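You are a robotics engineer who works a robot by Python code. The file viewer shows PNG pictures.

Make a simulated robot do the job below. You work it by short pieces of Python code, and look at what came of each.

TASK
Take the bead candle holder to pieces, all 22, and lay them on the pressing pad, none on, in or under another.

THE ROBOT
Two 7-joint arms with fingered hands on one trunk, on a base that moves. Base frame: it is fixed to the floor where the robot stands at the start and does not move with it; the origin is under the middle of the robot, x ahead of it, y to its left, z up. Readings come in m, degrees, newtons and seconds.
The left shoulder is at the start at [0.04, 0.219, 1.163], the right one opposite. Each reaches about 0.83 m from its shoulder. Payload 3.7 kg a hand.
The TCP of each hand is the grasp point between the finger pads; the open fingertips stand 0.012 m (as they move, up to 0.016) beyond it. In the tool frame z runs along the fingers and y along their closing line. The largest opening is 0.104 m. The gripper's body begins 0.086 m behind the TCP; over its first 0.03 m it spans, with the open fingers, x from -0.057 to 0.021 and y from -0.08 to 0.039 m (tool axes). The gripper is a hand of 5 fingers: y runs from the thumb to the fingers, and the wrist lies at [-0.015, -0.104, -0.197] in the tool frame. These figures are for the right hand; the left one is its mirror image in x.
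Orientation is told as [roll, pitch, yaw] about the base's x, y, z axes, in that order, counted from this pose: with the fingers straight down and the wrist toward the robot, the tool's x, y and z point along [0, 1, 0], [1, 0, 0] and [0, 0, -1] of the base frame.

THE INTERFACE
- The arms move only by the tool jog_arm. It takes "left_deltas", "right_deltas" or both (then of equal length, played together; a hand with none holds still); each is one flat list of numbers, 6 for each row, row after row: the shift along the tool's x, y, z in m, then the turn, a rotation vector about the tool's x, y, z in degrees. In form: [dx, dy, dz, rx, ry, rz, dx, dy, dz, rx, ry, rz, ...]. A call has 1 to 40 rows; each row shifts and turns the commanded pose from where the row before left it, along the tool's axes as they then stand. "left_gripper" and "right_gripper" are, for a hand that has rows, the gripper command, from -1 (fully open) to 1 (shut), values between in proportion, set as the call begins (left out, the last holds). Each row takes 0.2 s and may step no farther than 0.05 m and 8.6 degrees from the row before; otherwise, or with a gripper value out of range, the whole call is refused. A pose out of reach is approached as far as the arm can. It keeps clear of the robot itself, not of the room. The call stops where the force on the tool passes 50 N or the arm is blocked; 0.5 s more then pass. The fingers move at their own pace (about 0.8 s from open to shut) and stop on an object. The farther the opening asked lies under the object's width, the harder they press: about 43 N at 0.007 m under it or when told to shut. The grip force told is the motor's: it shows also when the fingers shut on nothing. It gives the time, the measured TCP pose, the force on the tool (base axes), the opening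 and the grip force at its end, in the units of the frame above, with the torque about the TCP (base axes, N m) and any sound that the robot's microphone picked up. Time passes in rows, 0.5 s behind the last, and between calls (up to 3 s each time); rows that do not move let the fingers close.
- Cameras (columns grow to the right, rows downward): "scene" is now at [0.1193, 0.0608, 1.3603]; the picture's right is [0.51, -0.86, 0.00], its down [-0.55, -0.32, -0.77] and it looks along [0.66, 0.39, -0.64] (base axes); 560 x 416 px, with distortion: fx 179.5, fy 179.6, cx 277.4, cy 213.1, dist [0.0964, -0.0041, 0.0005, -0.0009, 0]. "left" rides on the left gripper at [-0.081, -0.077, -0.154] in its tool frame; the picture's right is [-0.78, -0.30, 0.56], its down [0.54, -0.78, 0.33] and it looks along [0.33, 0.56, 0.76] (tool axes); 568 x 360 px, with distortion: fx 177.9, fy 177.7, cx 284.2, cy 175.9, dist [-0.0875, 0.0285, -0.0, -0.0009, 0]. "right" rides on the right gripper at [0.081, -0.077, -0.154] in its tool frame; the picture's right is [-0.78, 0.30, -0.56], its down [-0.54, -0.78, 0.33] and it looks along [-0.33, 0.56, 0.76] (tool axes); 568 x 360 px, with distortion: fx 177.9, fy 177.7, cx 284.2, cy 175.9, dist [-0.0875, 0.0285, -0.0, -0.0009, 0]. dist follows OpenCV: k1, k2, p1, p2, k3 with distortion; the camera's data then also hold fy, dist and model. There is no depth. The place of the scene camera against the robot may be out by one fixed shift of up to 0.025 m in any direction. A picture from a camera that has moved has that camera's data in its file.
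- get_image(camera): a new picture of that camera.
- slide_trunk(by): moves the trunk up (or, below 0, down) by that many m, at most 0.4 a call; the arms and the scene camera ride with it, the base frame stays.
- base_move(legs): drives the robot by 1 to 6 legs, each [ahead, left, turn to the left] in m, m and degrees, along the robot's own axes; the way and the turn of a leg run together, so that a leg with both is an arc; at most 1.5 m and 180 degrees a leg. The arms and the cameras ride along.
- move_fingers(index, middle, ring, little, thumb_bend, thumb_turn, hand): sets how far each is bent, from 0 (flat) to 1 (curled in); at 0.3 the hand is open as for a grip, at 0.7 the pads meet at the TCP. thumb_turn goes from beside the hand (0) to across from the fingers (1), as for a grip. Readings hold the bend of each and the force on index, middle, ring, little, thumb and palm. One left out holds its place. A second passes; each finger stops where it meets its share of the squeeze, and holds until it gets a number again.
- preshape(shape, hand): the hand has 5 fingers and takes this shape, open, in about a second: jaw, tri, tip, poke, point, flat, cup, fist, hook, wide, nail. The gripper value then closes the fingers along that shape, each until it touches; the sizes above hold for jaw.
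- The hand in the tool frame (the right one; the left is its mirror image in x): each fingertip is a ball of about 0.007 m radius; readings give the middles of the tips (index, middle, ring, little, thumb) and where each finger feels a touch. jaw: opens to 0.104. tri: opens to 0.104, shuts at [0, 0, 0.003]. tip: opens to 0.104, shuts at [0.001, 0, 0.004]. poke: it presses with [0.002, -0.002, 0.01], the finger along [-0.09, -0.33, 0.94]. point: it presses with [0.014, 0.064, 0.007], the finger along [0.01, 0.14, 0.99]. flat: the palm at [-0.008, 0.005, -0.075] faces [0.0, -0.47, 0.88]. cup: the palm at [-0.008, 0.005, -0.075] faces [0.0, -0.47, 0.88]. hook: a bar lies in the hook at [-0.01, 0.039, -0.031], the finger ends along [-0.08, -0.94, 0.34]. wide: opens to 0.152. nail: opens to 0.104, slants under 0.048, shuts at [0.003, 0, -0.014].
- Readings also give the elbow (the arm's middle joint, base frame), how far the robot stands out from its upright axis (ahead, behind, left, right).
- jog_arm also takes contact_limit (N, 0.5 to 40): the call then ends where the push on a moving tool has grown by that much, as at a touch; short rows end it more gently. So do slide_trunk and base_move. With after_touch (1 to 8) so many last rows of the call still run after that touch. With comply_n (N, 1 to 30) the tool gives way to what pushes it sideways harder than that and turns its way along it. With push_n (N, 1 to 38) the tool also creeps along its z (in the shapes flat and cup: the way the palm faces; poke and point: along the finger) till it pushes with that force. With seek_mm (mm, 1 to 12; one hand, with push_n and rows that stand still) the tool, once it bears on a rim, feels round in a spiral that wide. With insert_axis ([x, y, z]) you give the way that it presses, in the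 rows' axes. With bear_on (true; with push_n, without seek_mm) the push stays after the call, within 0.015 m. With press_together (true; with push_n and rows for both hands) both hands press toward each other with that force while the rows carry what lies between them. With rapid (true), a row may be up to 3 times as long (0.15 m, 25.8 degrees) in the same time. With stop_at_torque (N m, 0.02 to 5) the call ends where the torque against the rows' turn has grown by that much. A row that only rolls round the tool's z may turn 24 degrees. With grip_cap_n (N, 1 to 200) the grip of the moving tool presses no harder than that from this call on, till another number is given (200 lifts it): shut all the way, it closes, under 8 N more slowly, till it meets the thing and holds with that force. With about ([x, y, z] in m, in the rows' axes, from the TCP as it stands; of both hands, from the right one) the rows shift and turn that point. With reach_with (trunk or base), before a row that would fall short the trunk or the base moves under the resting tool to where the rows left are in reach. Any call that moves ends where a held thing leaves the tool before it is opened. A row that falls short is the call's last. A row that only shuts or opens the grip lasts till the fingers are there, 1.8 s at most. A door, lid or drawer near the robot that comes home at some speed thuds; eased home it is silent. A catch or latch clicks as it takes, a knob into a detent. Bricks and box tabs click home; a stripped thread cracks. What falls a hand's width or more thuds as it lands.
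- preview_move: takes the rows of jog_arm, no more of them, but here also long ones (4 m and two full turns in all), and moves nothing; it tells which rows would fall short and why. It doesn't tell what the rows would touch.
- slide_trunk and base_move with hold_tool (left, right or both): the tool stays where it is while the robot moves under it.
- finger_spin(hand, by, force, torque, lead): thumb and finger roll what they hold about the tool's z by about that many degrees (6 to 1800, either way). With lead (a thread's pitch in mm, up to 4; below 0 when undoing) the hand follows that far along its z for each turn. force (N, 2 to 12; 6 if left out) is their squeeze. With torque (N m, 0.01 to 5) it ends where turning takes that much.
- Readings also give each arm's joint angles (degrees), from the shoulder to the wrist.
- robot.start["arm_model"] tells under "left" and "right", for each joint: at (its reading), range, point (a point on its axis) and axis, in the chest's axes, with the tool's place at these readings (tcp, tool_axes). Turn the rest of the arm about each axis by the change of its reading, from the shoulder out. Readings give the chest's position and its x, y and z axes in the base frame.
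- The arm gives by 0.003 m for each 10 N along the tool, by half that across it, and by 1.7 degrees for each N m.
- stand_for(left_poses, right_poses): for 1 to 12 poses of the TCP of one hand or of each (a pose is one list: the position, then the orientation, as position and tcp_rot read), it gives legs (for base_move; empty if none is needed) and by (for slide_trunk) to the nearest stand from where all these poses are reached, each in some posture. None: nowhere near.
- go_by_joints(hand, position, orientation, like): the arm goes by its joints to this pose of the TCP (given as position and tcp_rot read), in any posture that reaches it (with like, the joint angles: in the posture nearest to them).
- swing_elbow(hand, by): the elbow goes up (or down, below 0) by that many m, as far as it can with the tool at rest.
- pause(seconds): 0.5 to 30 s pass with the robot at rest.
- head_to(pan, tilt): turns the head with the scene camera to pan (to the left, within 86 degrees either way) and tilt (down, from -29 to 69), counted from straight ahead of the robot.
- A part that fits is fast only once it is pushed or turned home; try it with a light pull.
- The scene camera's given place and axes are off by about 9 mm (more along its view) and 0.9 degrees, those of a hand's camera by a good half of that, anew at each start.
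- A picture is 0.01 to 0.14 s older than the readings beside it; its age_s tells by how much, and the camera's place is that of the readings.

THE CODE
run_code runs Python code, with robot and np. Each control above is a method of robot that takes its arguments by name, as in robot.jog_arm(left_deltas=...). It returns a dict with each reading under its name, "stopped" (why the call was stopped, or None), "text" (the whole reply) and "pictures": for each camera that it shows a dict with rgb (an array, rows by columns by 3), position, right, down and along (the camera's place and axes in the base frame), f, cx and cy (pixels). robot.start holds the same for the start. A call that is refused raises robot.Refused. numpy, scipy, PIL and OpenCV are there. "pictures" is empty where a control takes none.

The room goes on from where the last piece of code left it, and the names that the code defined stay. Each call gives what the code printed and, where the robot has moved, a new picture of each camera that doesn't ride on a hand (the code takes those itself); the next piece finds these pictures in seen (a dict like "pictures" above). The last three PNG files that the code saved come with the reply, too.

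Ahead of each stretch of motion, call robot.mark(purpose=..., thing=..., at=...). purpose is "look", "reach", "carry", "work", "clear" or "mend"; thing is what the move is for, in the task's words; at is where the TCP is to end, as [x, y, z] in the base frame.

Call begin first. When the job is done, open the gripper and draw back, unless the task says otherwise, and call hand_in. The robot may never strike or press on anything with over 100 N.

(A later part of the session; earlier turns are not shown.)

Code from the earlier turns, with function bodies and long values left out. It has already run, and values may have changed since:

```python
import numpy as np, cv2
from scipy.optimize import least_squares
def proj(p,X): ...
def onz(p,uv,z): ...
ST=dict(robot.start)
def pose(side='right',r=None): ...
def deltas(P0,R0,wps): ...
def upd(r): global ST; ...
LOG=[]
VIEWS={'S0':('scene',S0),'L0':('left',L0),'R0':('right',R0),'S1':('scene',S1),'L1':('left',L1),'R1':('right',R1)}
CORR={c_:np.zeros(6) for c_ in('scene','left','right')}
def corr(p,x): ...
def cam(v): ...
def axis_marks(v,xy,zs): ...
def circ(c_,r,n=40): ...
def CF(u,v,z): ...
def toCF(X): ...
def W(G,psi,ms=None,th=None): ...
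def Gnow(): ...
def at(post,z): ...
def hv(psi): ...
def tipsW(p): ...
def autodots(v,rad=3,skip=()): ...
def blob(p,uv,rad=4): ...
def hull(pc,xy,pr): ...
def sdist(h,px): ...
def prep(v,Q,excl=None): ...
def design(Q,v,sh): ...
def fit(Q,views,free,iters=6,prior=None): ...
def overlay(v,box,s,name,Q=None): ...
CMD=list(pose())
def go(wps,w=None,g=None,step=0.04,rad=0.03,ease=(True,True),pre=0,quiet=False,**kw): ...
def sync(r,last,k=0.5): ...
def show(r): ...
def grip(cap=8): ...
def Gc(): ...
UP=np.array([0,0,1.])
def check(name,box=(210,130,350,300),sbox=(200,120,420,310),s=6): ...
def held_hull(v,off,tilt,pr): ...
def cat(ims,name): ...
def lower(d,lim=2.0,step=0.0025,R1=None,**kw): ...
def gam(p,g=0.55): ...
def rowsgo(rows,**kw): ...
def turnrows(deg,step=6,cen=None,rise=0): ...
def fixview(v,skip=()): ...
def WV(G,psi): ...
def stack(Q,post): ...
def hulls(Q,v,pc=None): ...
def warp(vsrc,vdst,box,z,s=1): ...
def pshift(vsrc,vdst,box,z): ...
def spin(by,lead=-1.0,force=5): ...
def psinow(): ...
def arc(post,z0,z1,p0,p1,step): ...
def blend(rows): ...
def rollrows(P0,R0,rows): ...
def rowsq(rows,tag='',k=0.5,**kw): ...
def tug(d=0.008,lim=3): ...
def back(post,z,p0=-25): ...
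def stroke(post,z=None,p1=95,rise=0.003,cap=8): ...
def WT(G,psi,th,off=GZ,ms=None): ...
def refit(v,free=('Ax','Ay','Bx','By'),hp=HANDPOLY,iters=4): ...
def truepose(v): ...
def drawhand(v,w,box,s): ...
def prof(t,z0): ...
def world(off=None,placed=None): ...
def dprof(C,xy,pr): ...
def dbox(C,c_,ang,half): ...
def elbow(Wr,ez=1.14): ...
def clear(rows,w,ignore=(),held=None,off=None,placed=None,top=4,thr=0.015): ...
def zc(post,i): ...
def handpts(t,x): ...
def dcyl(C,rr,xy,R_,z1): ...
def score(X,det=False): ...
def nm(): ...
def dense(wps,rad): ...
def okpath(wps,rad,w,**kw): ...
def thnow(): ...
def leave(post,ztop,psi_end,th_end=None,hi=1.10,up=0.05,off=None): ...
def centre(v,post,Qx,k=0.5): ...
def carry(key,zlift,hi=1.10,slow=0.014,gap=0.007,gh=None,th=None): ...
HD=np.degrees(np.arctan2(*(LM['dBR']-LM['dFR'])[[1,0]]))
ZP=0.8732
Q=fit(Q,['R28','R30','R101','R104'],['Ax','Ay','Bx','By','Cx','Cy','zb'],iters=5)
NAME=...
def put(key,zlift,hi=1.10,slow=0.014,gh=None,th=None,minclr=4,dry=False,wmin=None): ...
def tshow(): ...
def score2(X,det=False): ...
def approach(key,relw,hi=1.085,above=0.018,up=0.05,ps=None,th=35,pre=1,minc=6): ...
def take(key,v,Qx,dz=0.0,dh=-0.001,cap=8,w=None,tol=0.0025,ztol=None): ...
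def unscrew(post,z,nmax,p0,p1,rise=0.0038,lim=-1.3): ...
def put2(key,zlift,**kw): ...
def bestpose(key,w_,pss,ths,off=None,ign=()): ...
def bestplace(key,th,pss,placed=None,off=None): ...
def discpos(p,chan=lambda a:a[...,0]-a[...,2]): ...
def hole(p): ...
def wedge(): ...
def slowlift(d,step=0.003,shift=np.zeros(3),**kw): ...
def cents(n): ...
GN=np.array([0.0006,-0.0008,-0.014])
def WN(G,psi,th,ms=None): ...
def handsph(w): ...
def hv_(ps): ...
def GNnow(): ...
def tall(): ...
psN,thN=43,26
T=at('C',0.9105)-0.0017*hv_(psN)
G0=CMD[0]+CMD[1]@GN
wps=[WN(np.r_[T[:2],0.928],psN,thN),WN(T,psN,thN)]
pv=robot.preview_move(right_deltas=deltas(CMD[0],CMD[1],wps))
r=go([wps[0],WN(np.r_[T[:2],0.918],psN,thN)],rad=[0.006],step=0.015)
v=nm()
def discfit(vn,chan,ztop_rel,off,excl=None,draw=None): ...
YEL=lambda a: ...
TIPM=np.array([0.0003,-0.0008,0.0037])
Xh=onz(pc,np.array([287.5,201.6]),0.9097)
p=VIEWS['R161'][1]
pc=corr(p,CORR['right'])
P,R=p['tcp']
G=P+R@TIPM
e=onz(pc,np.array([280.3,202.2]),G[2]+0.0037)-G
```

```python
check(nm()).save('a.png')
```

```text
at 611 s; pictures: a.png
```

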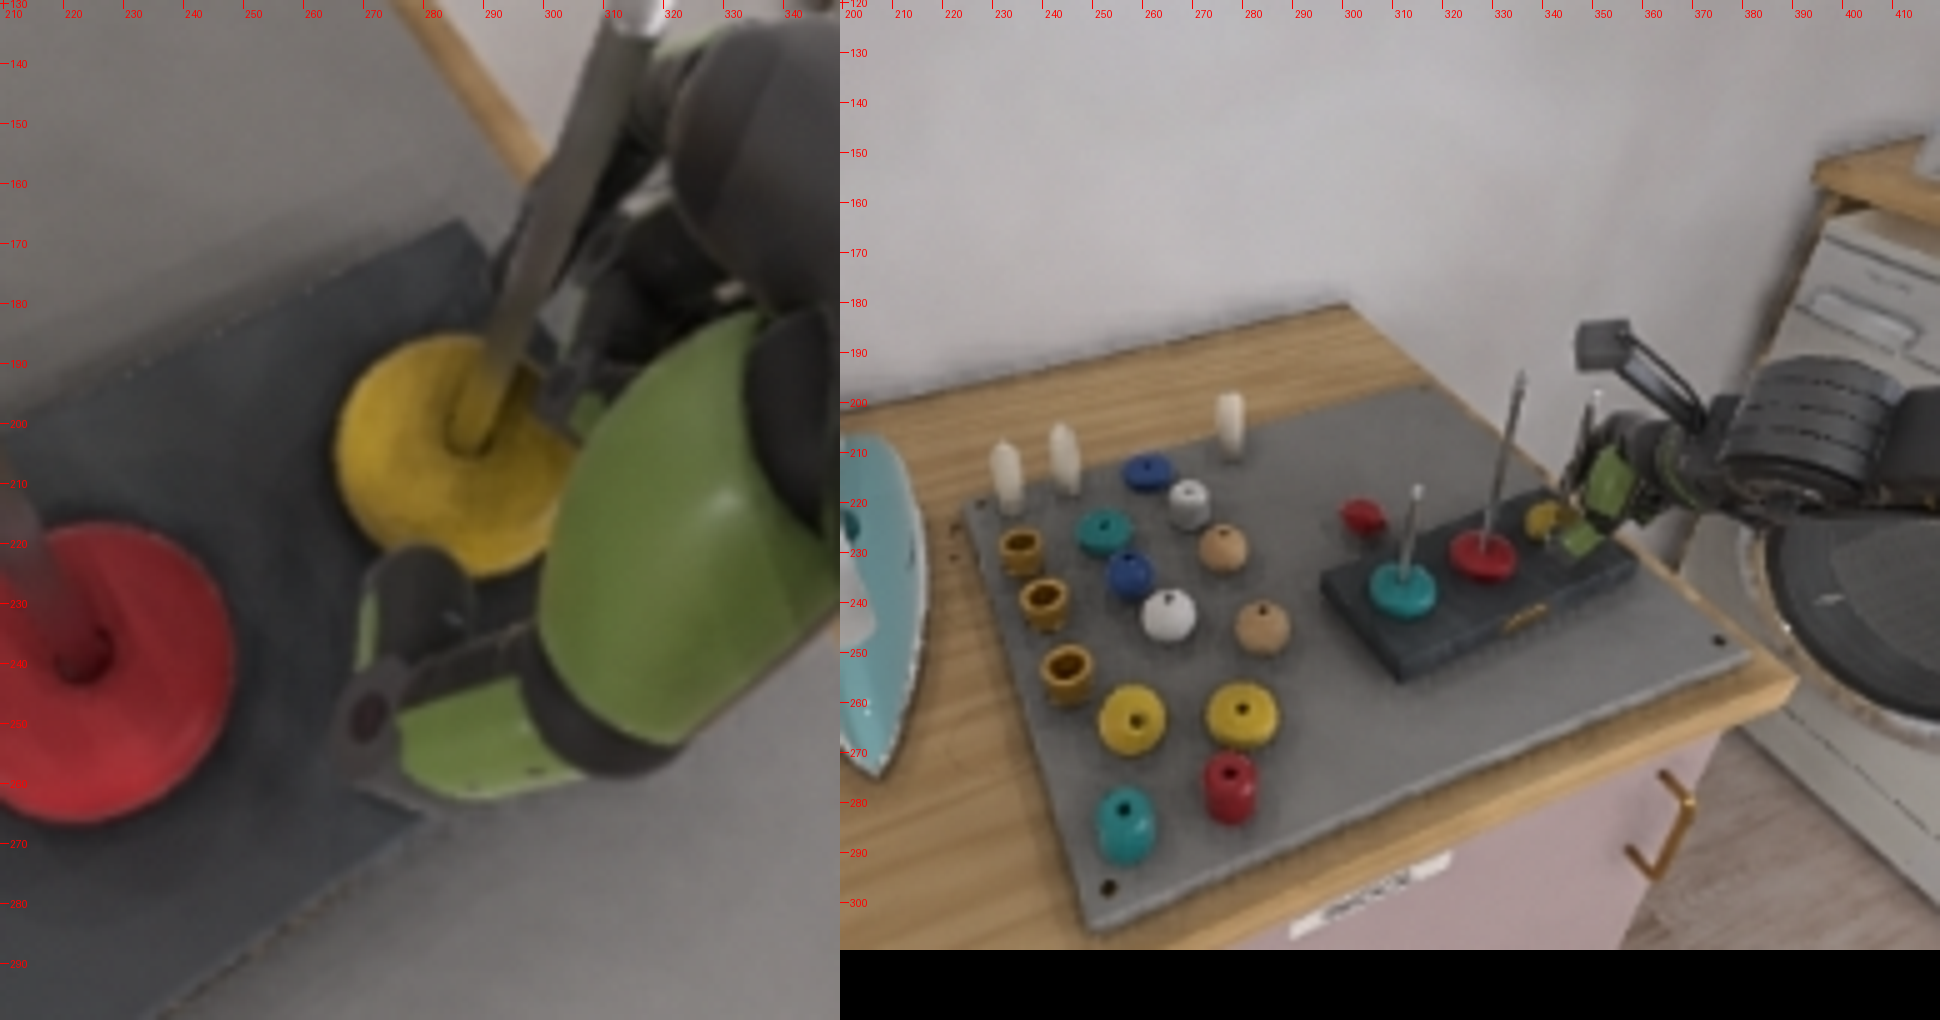

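```python
P,R=CMD
ydir=R[:,1].copy(); ydir[2]=0; ydir/=np.linalg.norm(ydir)
sh=ydir*0.0025
robot.mark(purpose='mend',thing='yellow bottom bead of the right rod',at=[float(x) for x in P+sh-UP*0.014])
rows=[(P+sh-UP*0.002,R)]+[(P+sh-UP*d,R) for d in np.arange(0.004,0.0181,0.002)]
r=upd(robot.jog_arm(right_deltas=deltas(P,R,rows),contact_limit=3)); LOG.append(r); sync(r,rows[-1]); show(r); tall()
print(r['right_fingertips'], r.get('right_touch'))
check(nm()).save('a.png')
```

```text
STOP: stopped in row 8 (right hand): the force on the tool changed by as much as was asked; the commanded pose now l t=613.6 G=[0.6176, 0.236, 0.8914] F=[-0.6, 0.3, 1.0] w=0.0477 ff=[0.0, 1.0, 0.0, 0.0, 0.0, 0.0] q=[96, 72, -116, 97, -130, 39, -81] el=[0.21, 0.13, 1.17] 
    GN [0.6138 0.2309 0.9069] forces [0.0, 1.0, 0.0, 0.0, 0.0, 0.0] gf 0.1
    middle tip [ -9.1  -3.8 -46.7] touch [-11.4   6.  -23.7] offset fwd,y,up [  8.2   9.8 -21.7]
[[0.0008, 0.0306, -0.014], [-0.0091, -0.0038, -0.0467], [-0.0246, -0.0071, -0.0547], [-0.0365, -0.0078, -0.0627], [0.0004, -0.0322, -0.0141]] [None, [-0.0114, 0.006, -0.0237], None, None, None]
at 614 s; pictures: scene, a.png
```

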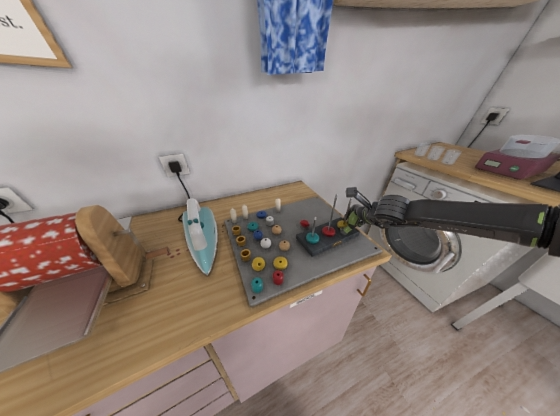

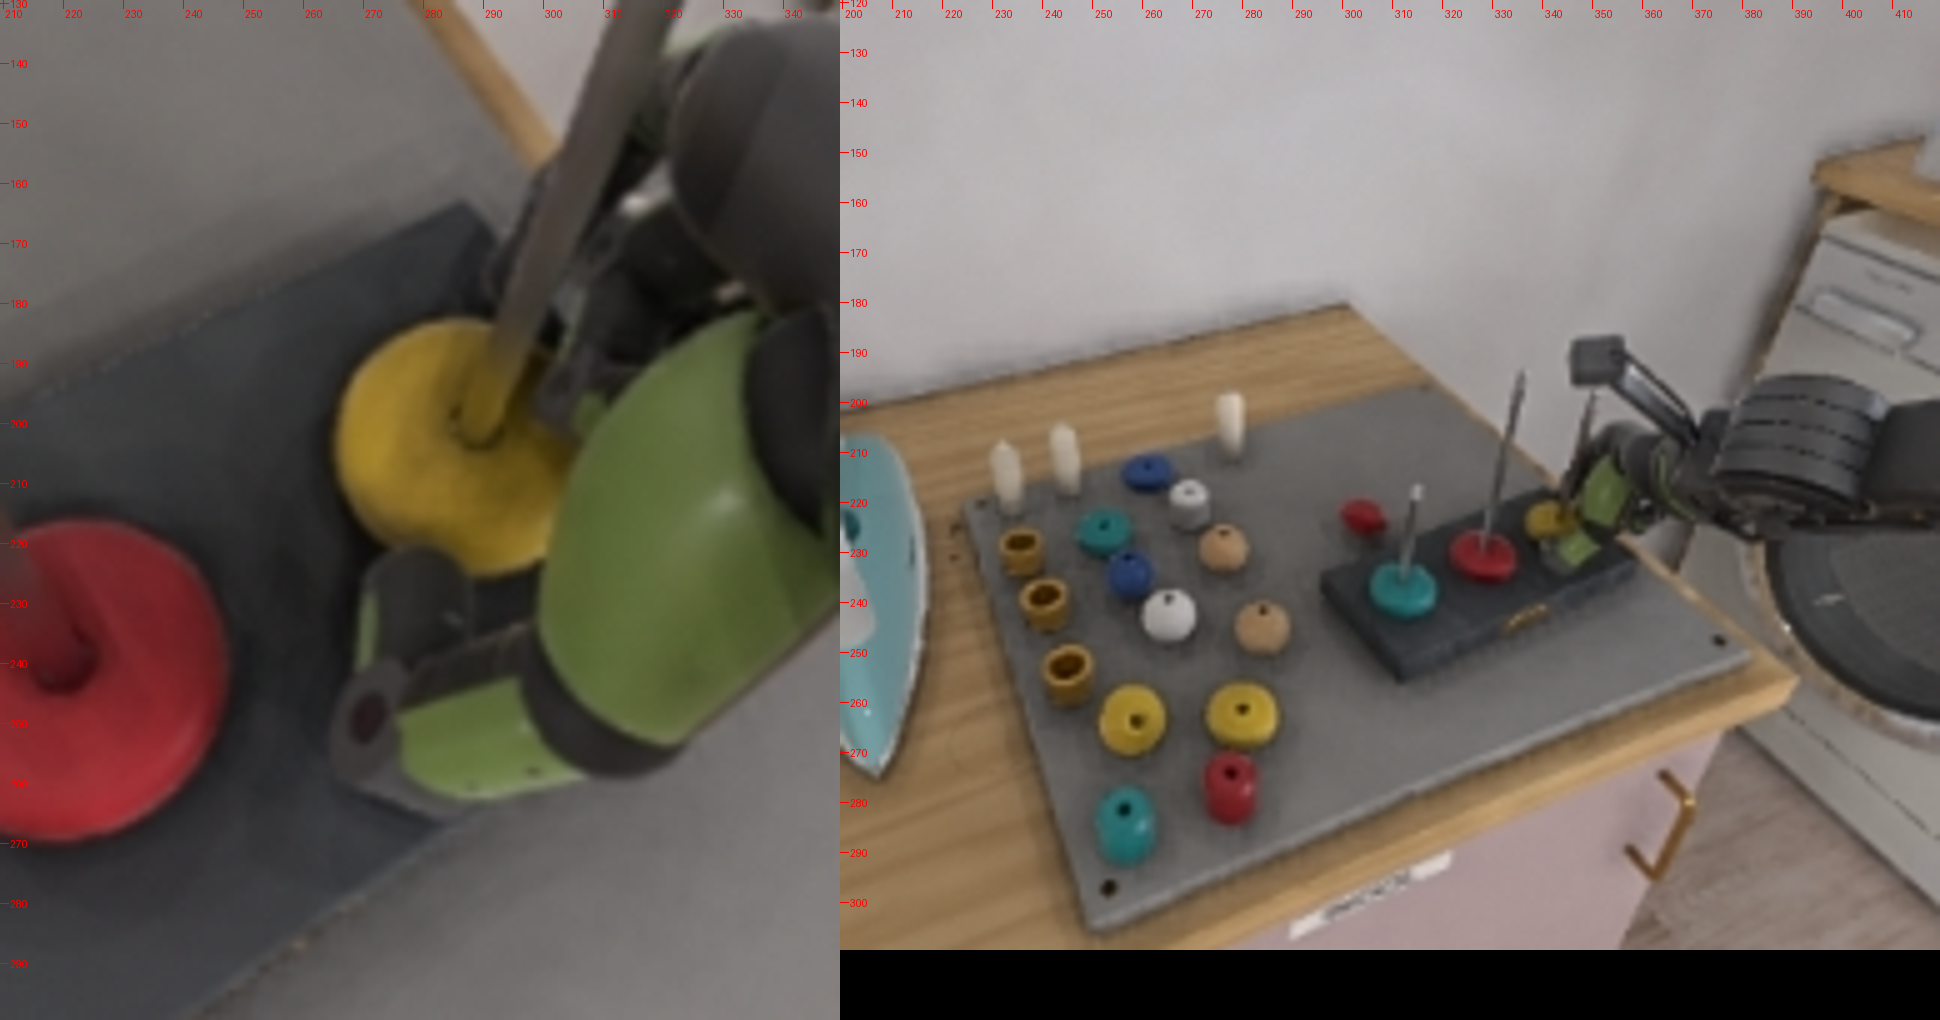

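```python
ia=[float(x) for x in CMD[1].T@np.array([0,0,-1.])]
r=upd(robot.jog_arm(right_deltas=[0]*6*4,push_n=3,insert_axis=ia)); LOG.append(r); CMD[:]=list(pose()); show(r); tall(); print(r['right_fingertips'], r['right_bend'], r.get('right_mean force'))
r=upd(robot.jog_arm(right_deltas=[0]*6,right_gripper=1,grip_cap_n=5,push_n=3,insert_axis=ia)); LOG.append(r); CMD[:]=list(pose()); show(r); tall(); print(r['right_fingertips'], r['right_bend'], r.get('right_mean force'))
check(nm()).save('a.png')
```

```text
t=614.5 G=[0.6173, 0.2359, 0.8913] F=[0.7, 0.0, 3.3] w=0.0477 ff=[0.0, 3.3, 0.0, 0.1, 0.0, 0.0] q=[96, 72, -116, 97, -130, 39, -80] el=[0.21, 0.13, 1.17] 
    GN [0.6135 0.2309 0.9068] forces [0.0, 3.3, 0.0, 0.1, 0.0, 0.0] gf 0.1
    middle tip [ -9.1  -3.8 -46.7] touch [-11.2   6.6 -23.9] offset fwd,y,up [  8.2  10.4 -21.4]
[[0.0008, 0.0306, -0.014], [-0.0091, -0.0038, -0.0467], [-0.0246, -0.0071, -0.0547], [-0.0365, -0.0078, -0.0627], [0.0004, -0.0322, -0.0141]] [0.6, 0.93, 0.95, 0.96, 0.38, 1.0] [0.19, -0.42, 2.69]
t=615.6 G=[0.6156, 0.2368, 0.891] F=[-1.1, 0.9, 0.4] w=0.0378 ff=[3.7, 0.0, 0.0, 0.1, 4.9, 0.0] q=[96, 72, -116, 97, -130, 39, -80] el=[0.21, 0.13, 1.17] 
    GN [0.6118 0.2317 0.9065] forces [3.7, 0.0, 0.0, 0.1, 4.9, 0.0] gf 4.5
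    index tip [  2.8  23.5 -13.5] touch [  2.6  19.3 -11.9] offset fwd,y,up [ 0.5 -4.2 -1.5]
    thumb tip [  1.4 -28.8 -15.2] touch [ -0.5 -21.6 -13.5] offset fwd,y,up [-0.9  7.2 -2.4]
[[0.0028, 0.0235, -0.0135], [-0.0089, -0.0043, -0.0498], [-0.0245, -0.0071, -0.0589], [-0.0363, -0.0081, -0.0638], [0.0014, -0.0288, -0.0152]] [0.69, 0.95, 0.97, 0.98, 0.43, 1.0] None
at 616 s; pictures: scene, a.png
```

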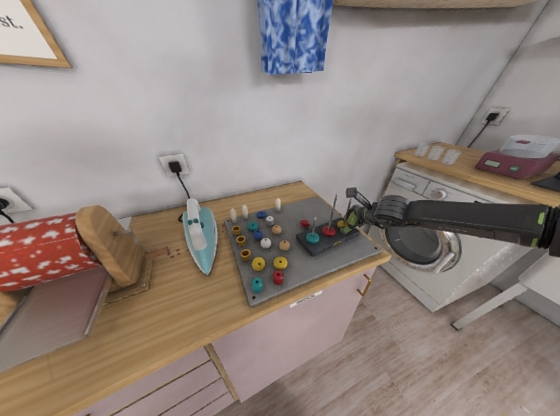

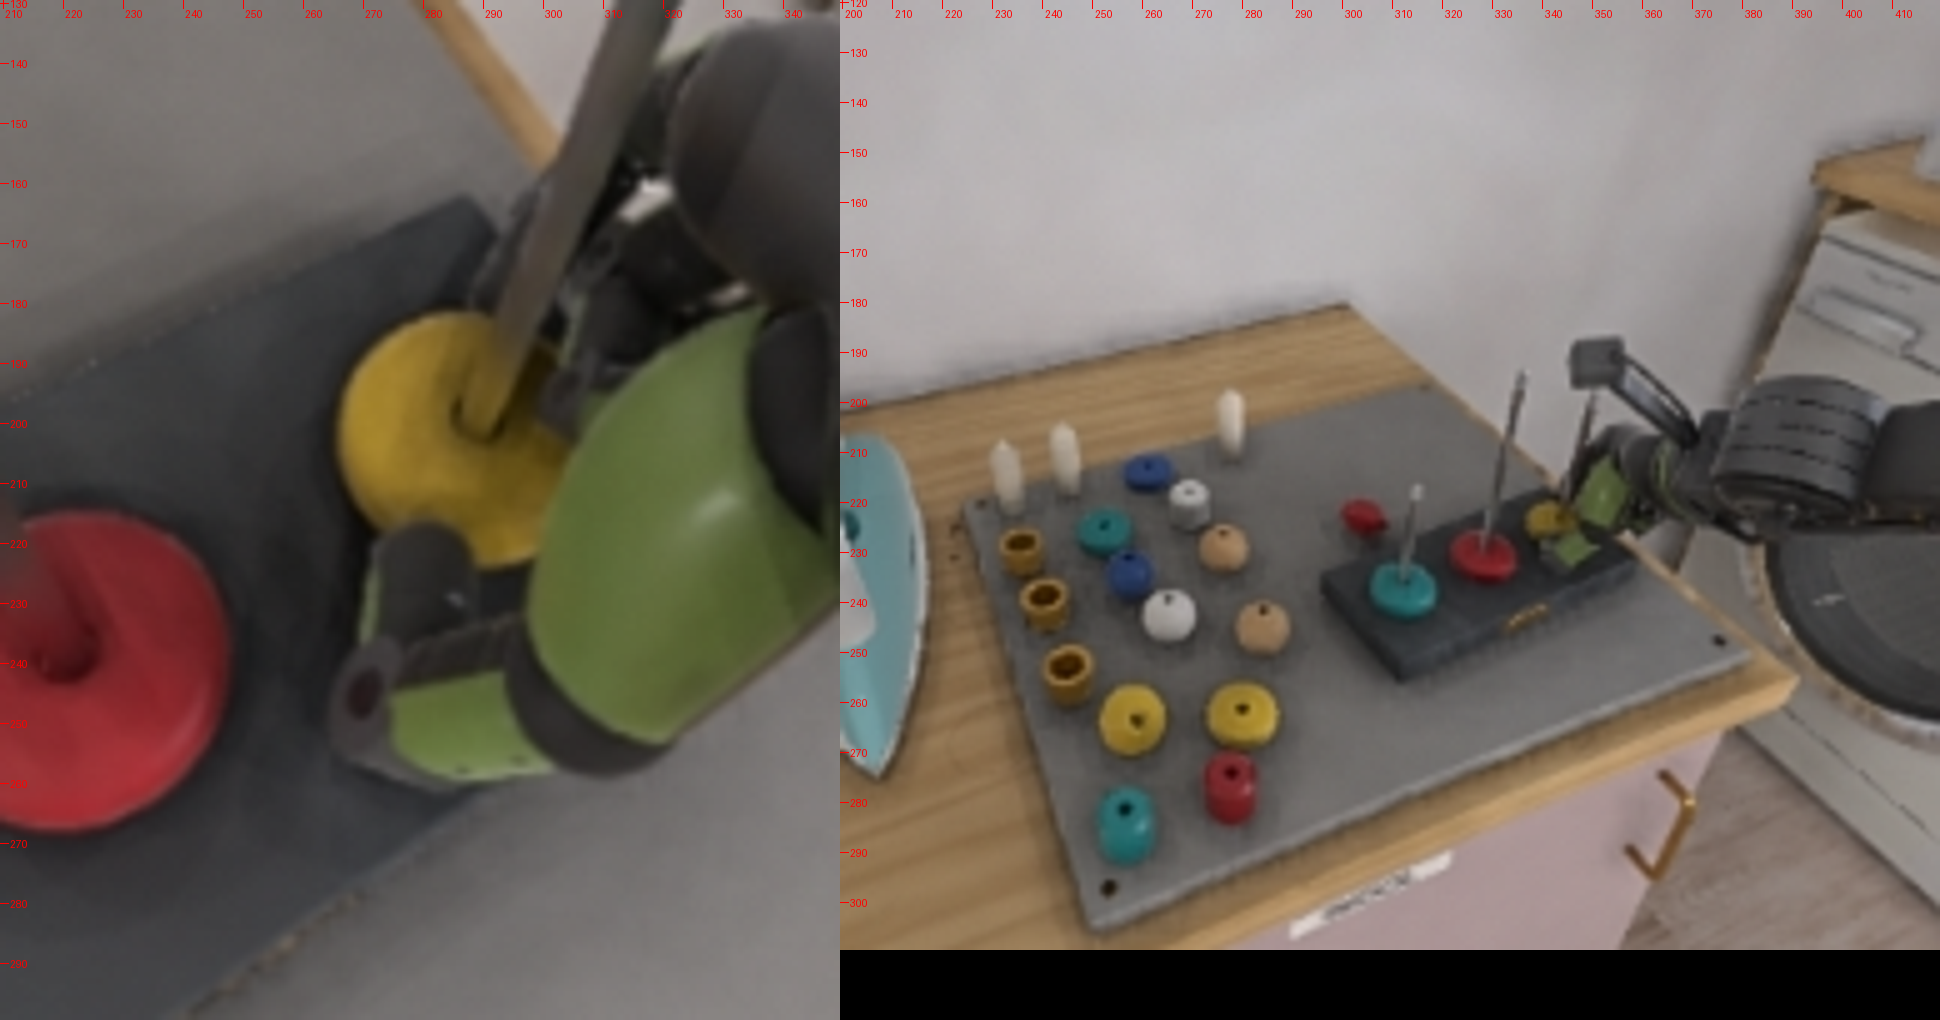

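```python
r=upd(robot.jog_arm(right_deltas=[0]*6*6,push_n=9,insert_axis=ia)); LOG.append(r); CMD[:]=list(pose()); show(r); tall(); print(r['right_fingertips'], r['right_bend'], r.get('right_mean force'))
def tipz():
    P,R=pose(); f=np.array(ST['right_fingertips']); t=ST['right_touch']
    for j in (0,4):
        print('   tip',j,'z over base',round(((P+R@f[j])[2]-Q['zb'])*1000,1),'touch z over base',None if t[j] is None else round(((P+R@np.array(t[j]))[2]-Q['zb'])*1000,1))
tipz()
check(nm(),box=(245,165,325,275),s=9).save('a.png')
```

```text
t=617.0 G=[0.6163, 0.2357, 0.8874] F=[-2.7, -0.5, 8.4] w=0.0371 ff=[6.0, 0.0, 0.0, 0.0, 10.8, 0.1] q=[95, 72, -116, 97, -132, 38, -80] el=[0.21, 0.13, 1.17] 
    GN [0.6125 0.2306 0.9029] forces [6.0, 0.0, 0.0, 0.0, 10.8, 0.1] gf 5.4
    index tip [  2.7  25.3 -13.8] touch [  1.2  19.3 -12.6] offset fwd,y,up [-0.8 -6.  -1.7]
    thumb tip [  1.4 -28.8 -15.2] touch [  0.9 -23.9 -12.2] offset fwd,y,up [ 0.9  4.9 -2.9]
[[0.0027, 0.0253, -0.0138], [-0.0086, -0.0039, -0.0565], [-0.0251, -0.0058, -0.0629], [-0.036, -0.0061, -0.0693], [0.0014, -0.0288, -0.0152]] [0.68, 0.99, 1.0, 1.0, 0.44, 1.0] [-2.16, 1.15, 5.23]
   tip 0 z over base 6.1 touch z over base 4.4
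   tip 4 z over base 6.9 touch z over base 4.0
at 617 s; pictures: scene, a.png
```

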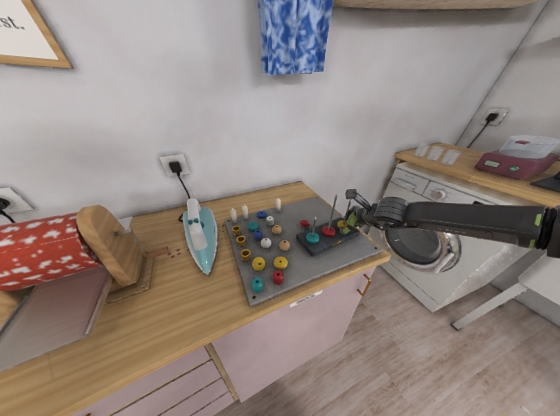

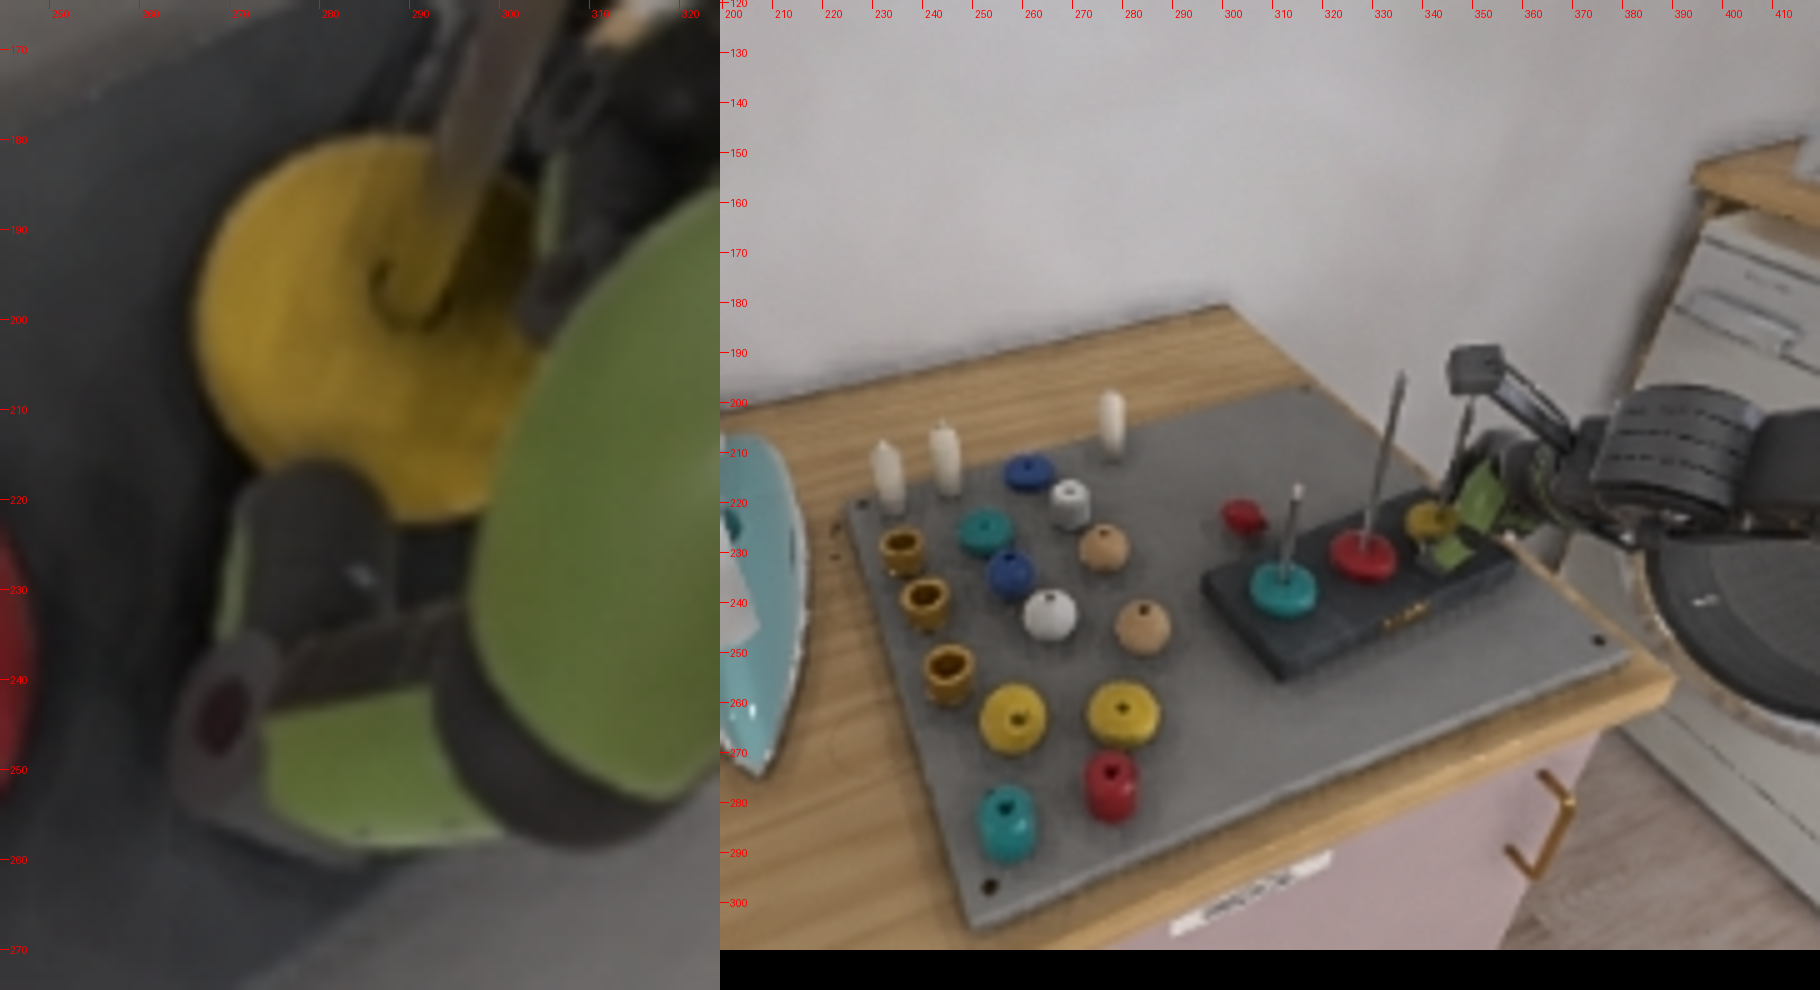

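```python
robot.mark(purpose='carry',thing='yellow bottom bead of the right rod',at=[float(x) for x in CF(.023,.045,ZP+0.0)])
r=upd(robot.jog_arm(right_deltas=[0]*6,right_gripper=1,grip_cap_n=9,push_n=8,insert_axis=ia)); LOG.append(r); CMD[:]=list(pose()); show(r); tall(); tipz()
r=slowlift(0.012,0.003); tall(); tipz()
check(nm(),box=(245,165,325,275),s=9).save('a.png')
```

```text
t=617.6 G=[0.6164, 0.2358, 0.8874] F=[-2.0, 1.6, 8.6] w=0.0365 ff=[8.9, 0.0, 0.0, 0.0, 12.8, 0.0] q=[95, 72, -116, 97, -131, 38, -80] el=[0.21, 0.13, 1.17] 
    GN [0.6126 0.2307 0.9029] forces [8.9, 0.0, 0.0, 0.0, 12.8, 0.0] gf 8.9
    index tip [  1.9  24.3 -14.1] touch [  1.6  19.8 -13.9] offset fwd,y,up [-0.2 -4.5 -0.3]
    thumb tip [  1.4 -28.8 -15.2] touch [  0.1 -24.4 -12.7] offset fwd,y,up [-0.   4.4 -2.8]
   tip 0 z over base 6.0 touch z over base 5.7
   tip 4 z over base 6.9 touch z over base 4.1
t=619.2 G=[0.6157, 0.2371, 0.8943] F=[-0.8, 1.6, -0.5] w=0.0352 ff=[7.8, 0.0, 0.0, 0.1, 10.2, 0.0] q=[96, 73, -115, 98, -130, 39, -81] el=[0.21, 0.13, 1.17] 
   mean [-1.42, 2.52, -1.4] gf 8.7 wedge [-1.1, -0.4]
    index tip [  1.9  24.3 -14.1] touch [  2.4  19.3 -12.6] F 7.8
    middle tip [ -9.3  -2.6 -59.2] touch None F 0.0
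    thumb tip [  1.3 -28.2 -14.3] touch [  0.4 -21.4 -14.4] F 10.2
    GN [0.6119 0.232  0.9098] forces [7.8, 0.0, 0.0, 0.1, 10.2, 0.0] gf 8.7
    index tip [  1.9  24.3 -14.1] touch [  2.4  19.3 -12.6] offset fwd,y,up [ 1.1 -5.  -1.1]
    thumb tip [  1.3 -28.2 -14.3] touch [  0.4 -21.4 -14.4] offset fwd,y,up [-0.8  6.8 -0.4]
   tip 0 z over base 12.8 touch z over base 11.7
   tip 4 z over base 13.1 touch z over base 12.7
at 619 s; pictures: scene, a.png
```

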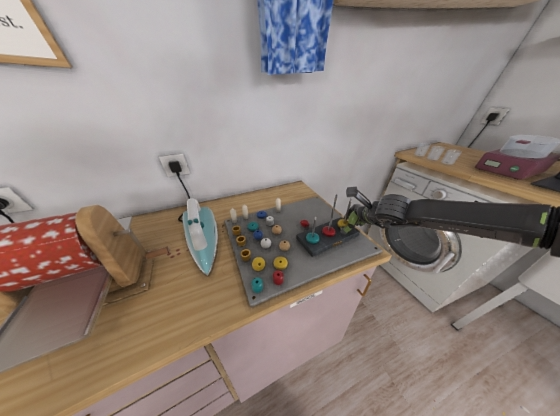

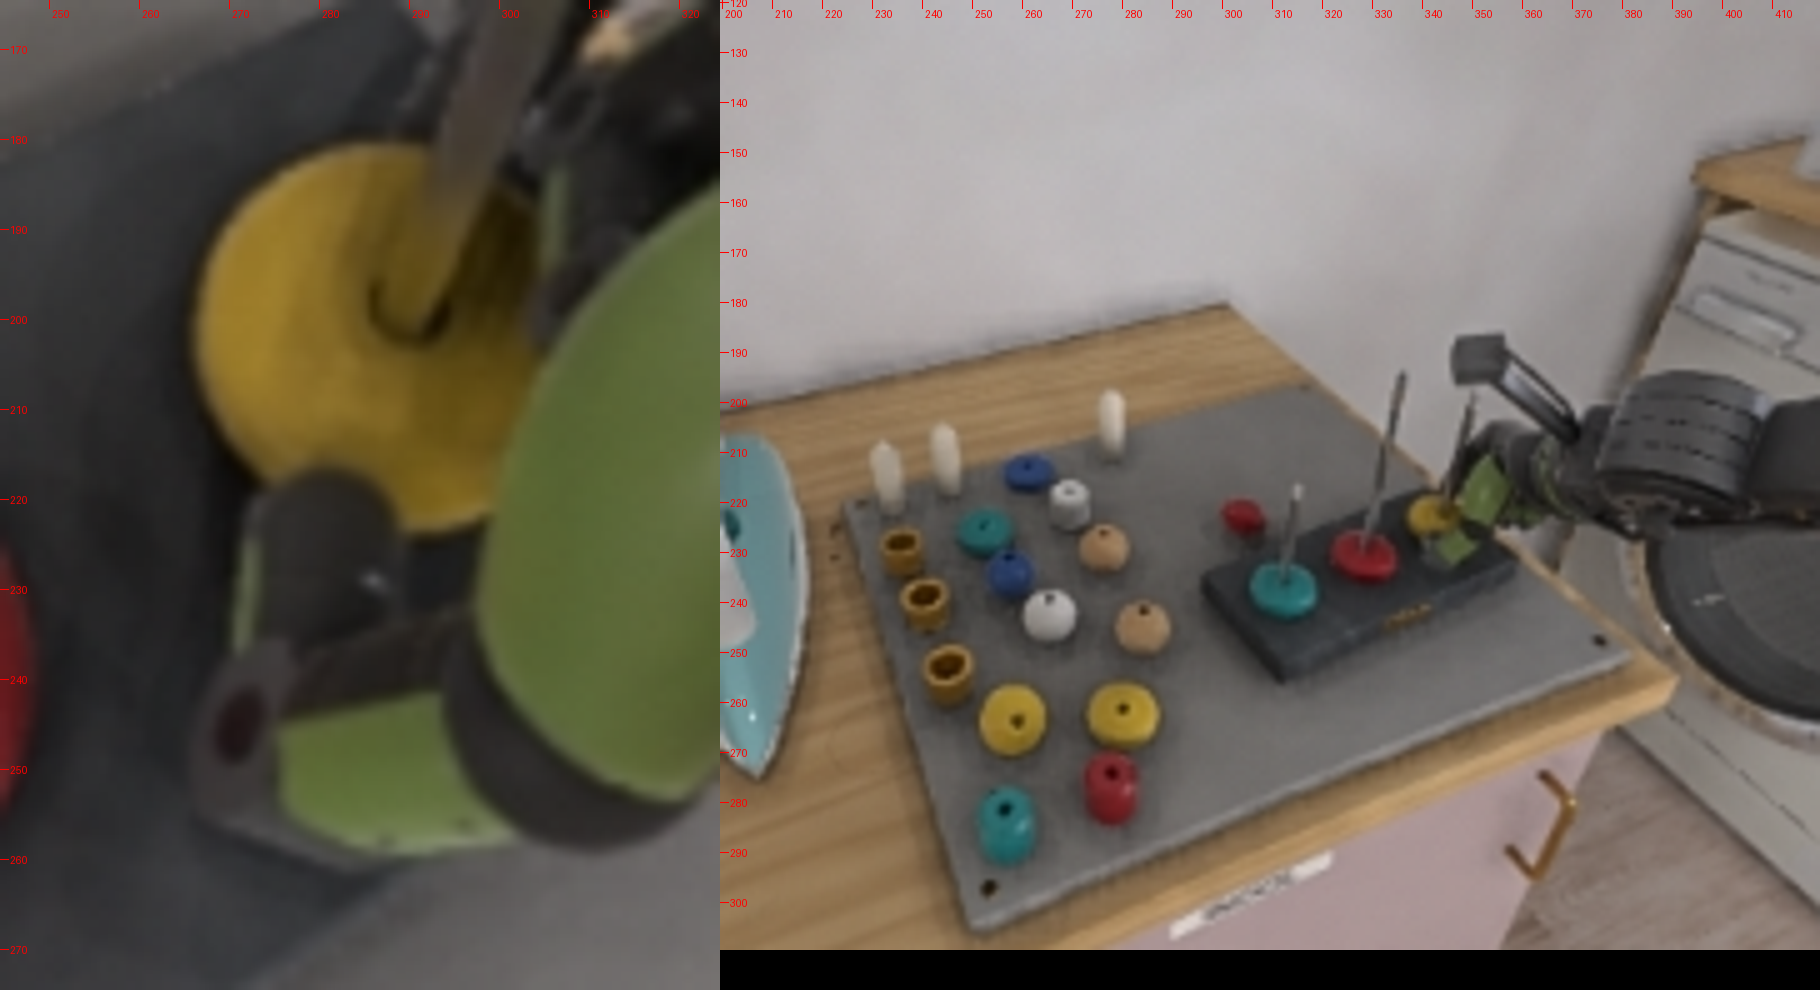

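```python
r=slowlift(0.04,0.005,shift=np.array([-0.49,0.87,0])*0.0013); tall(); tipz()
check(nm(),box=(245,165,325,275),s=9).save('a.png')
```

```text
t=621.5 G=[0.6159, 0.2369, 0.9332] F=[-1.3, 1.3, -0.9] w=0.0356 ff=[4.4, 0.0, 0.0, 0.1, 6.0, 0.1] q=[100, 74, -113, 99, -124, 44, -87] el=[0.21, 0.13, 1.17] 
   mean [-1.04, 0.46, -1.22] gf 4.1 wedge [0.1, -0.8]
    index tip [  2.6  25.1 -12.9] touch [  2.2  20.5 -13.2] F 4.4
    middle tip [ -9.   -3.1 -55.7] touch None F 0.0
    thumb tip [  0.9 -28.5 -15.4] touch [  0.8 -22.1 -14.6] F 6.0
    GN [0.6121 0.2319 0.9487] forces [4.4, 0.0, 0.0, 0.1, 6.0, 0.1] gf 4.1
    index tip [  2.6  25.1 -12.9] touch [  2.2  20.5 -13.2] offset fwd,y,up [-0.5 -4.6  0.1]
    thumb tip [  0.9 -28.5 -15.4] touch [  0.8 -22.1 -14.6] offset fwd,y,up [ 0.3  6.4 -0.8]
   tip 0 z over base 51.0 touch z over base 51.1
   tip 4 z over base 52.8 touch z over base 52.0
at 622 s; pictures: scene, a.png
```

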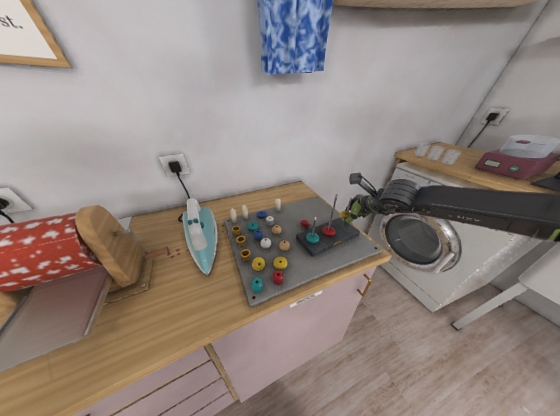

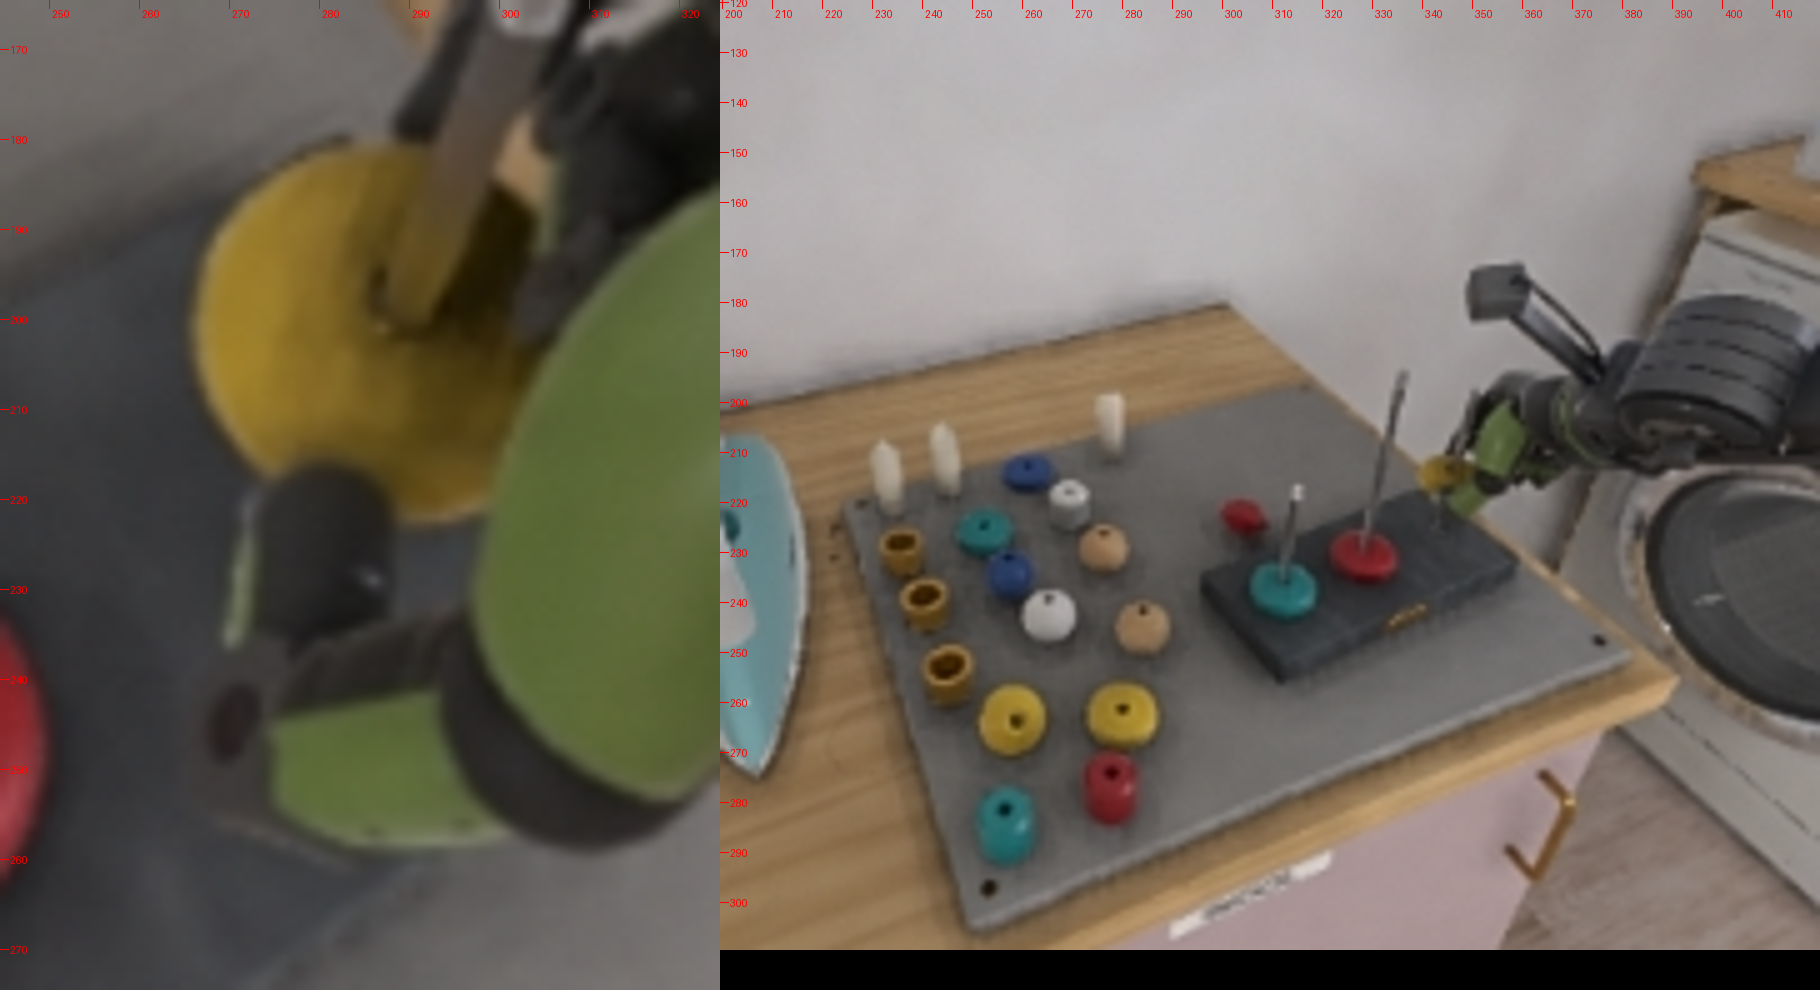

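```python
r=slowlift(0.055,0.006,shift=np.array([-0.9,0.43,0])*0.001); tall(); tipz()
check(nm(),box=(245,165,325,275),s=9).save('a.png')
```

```text
t=624.2 G=[0.6162, 0.237, 0.9886] F=[0.6, -0.1, -0.5] w=0.036 ff=[5.1, 0.0, 0.1, 0.0, 5.1, 0.0] q=[106, 76, -108, 100, -118, 52, -93] el=[0.2, 0.13, 1.18] 
   mean [0.02, -0.27, -0.61] gf 3.7 wedge [-0.5, -1.2]
    index tip [  2.6  25.1 -12.9] touch [  1.9  20.2 -12.7] F 5.1
    middle tip [ -9.   -3.1 -55.7] touch None F 0.0
    thumb tip [  0.1 -27.4 -15.4] touch [  1.1 -22.2 -13.6] F 5.1
    GN [0.6124 0.2319 1.0041] forces [5.1, 0.0, 0.1, 0.0, 5.1, 0.0] gf 3.7
    index tip [  2.6  25.1 -12.9] touch [  1.9  20.2 -12.7] offset fwd,y,up [-0.5 -4.9 -0.5]
    thumb tip [  0.1 -27.4 -15.4] touch [  1.1 -22.2 -13.6] offset fwd,y,up [ 1.7  5.2 -1.2]
   tip 0 z over base 106.4 touch z over base 105.9
   tip 4 z over base 107.8 touch z over base 106.6
at 624 s; pictures: scene, a.png
```

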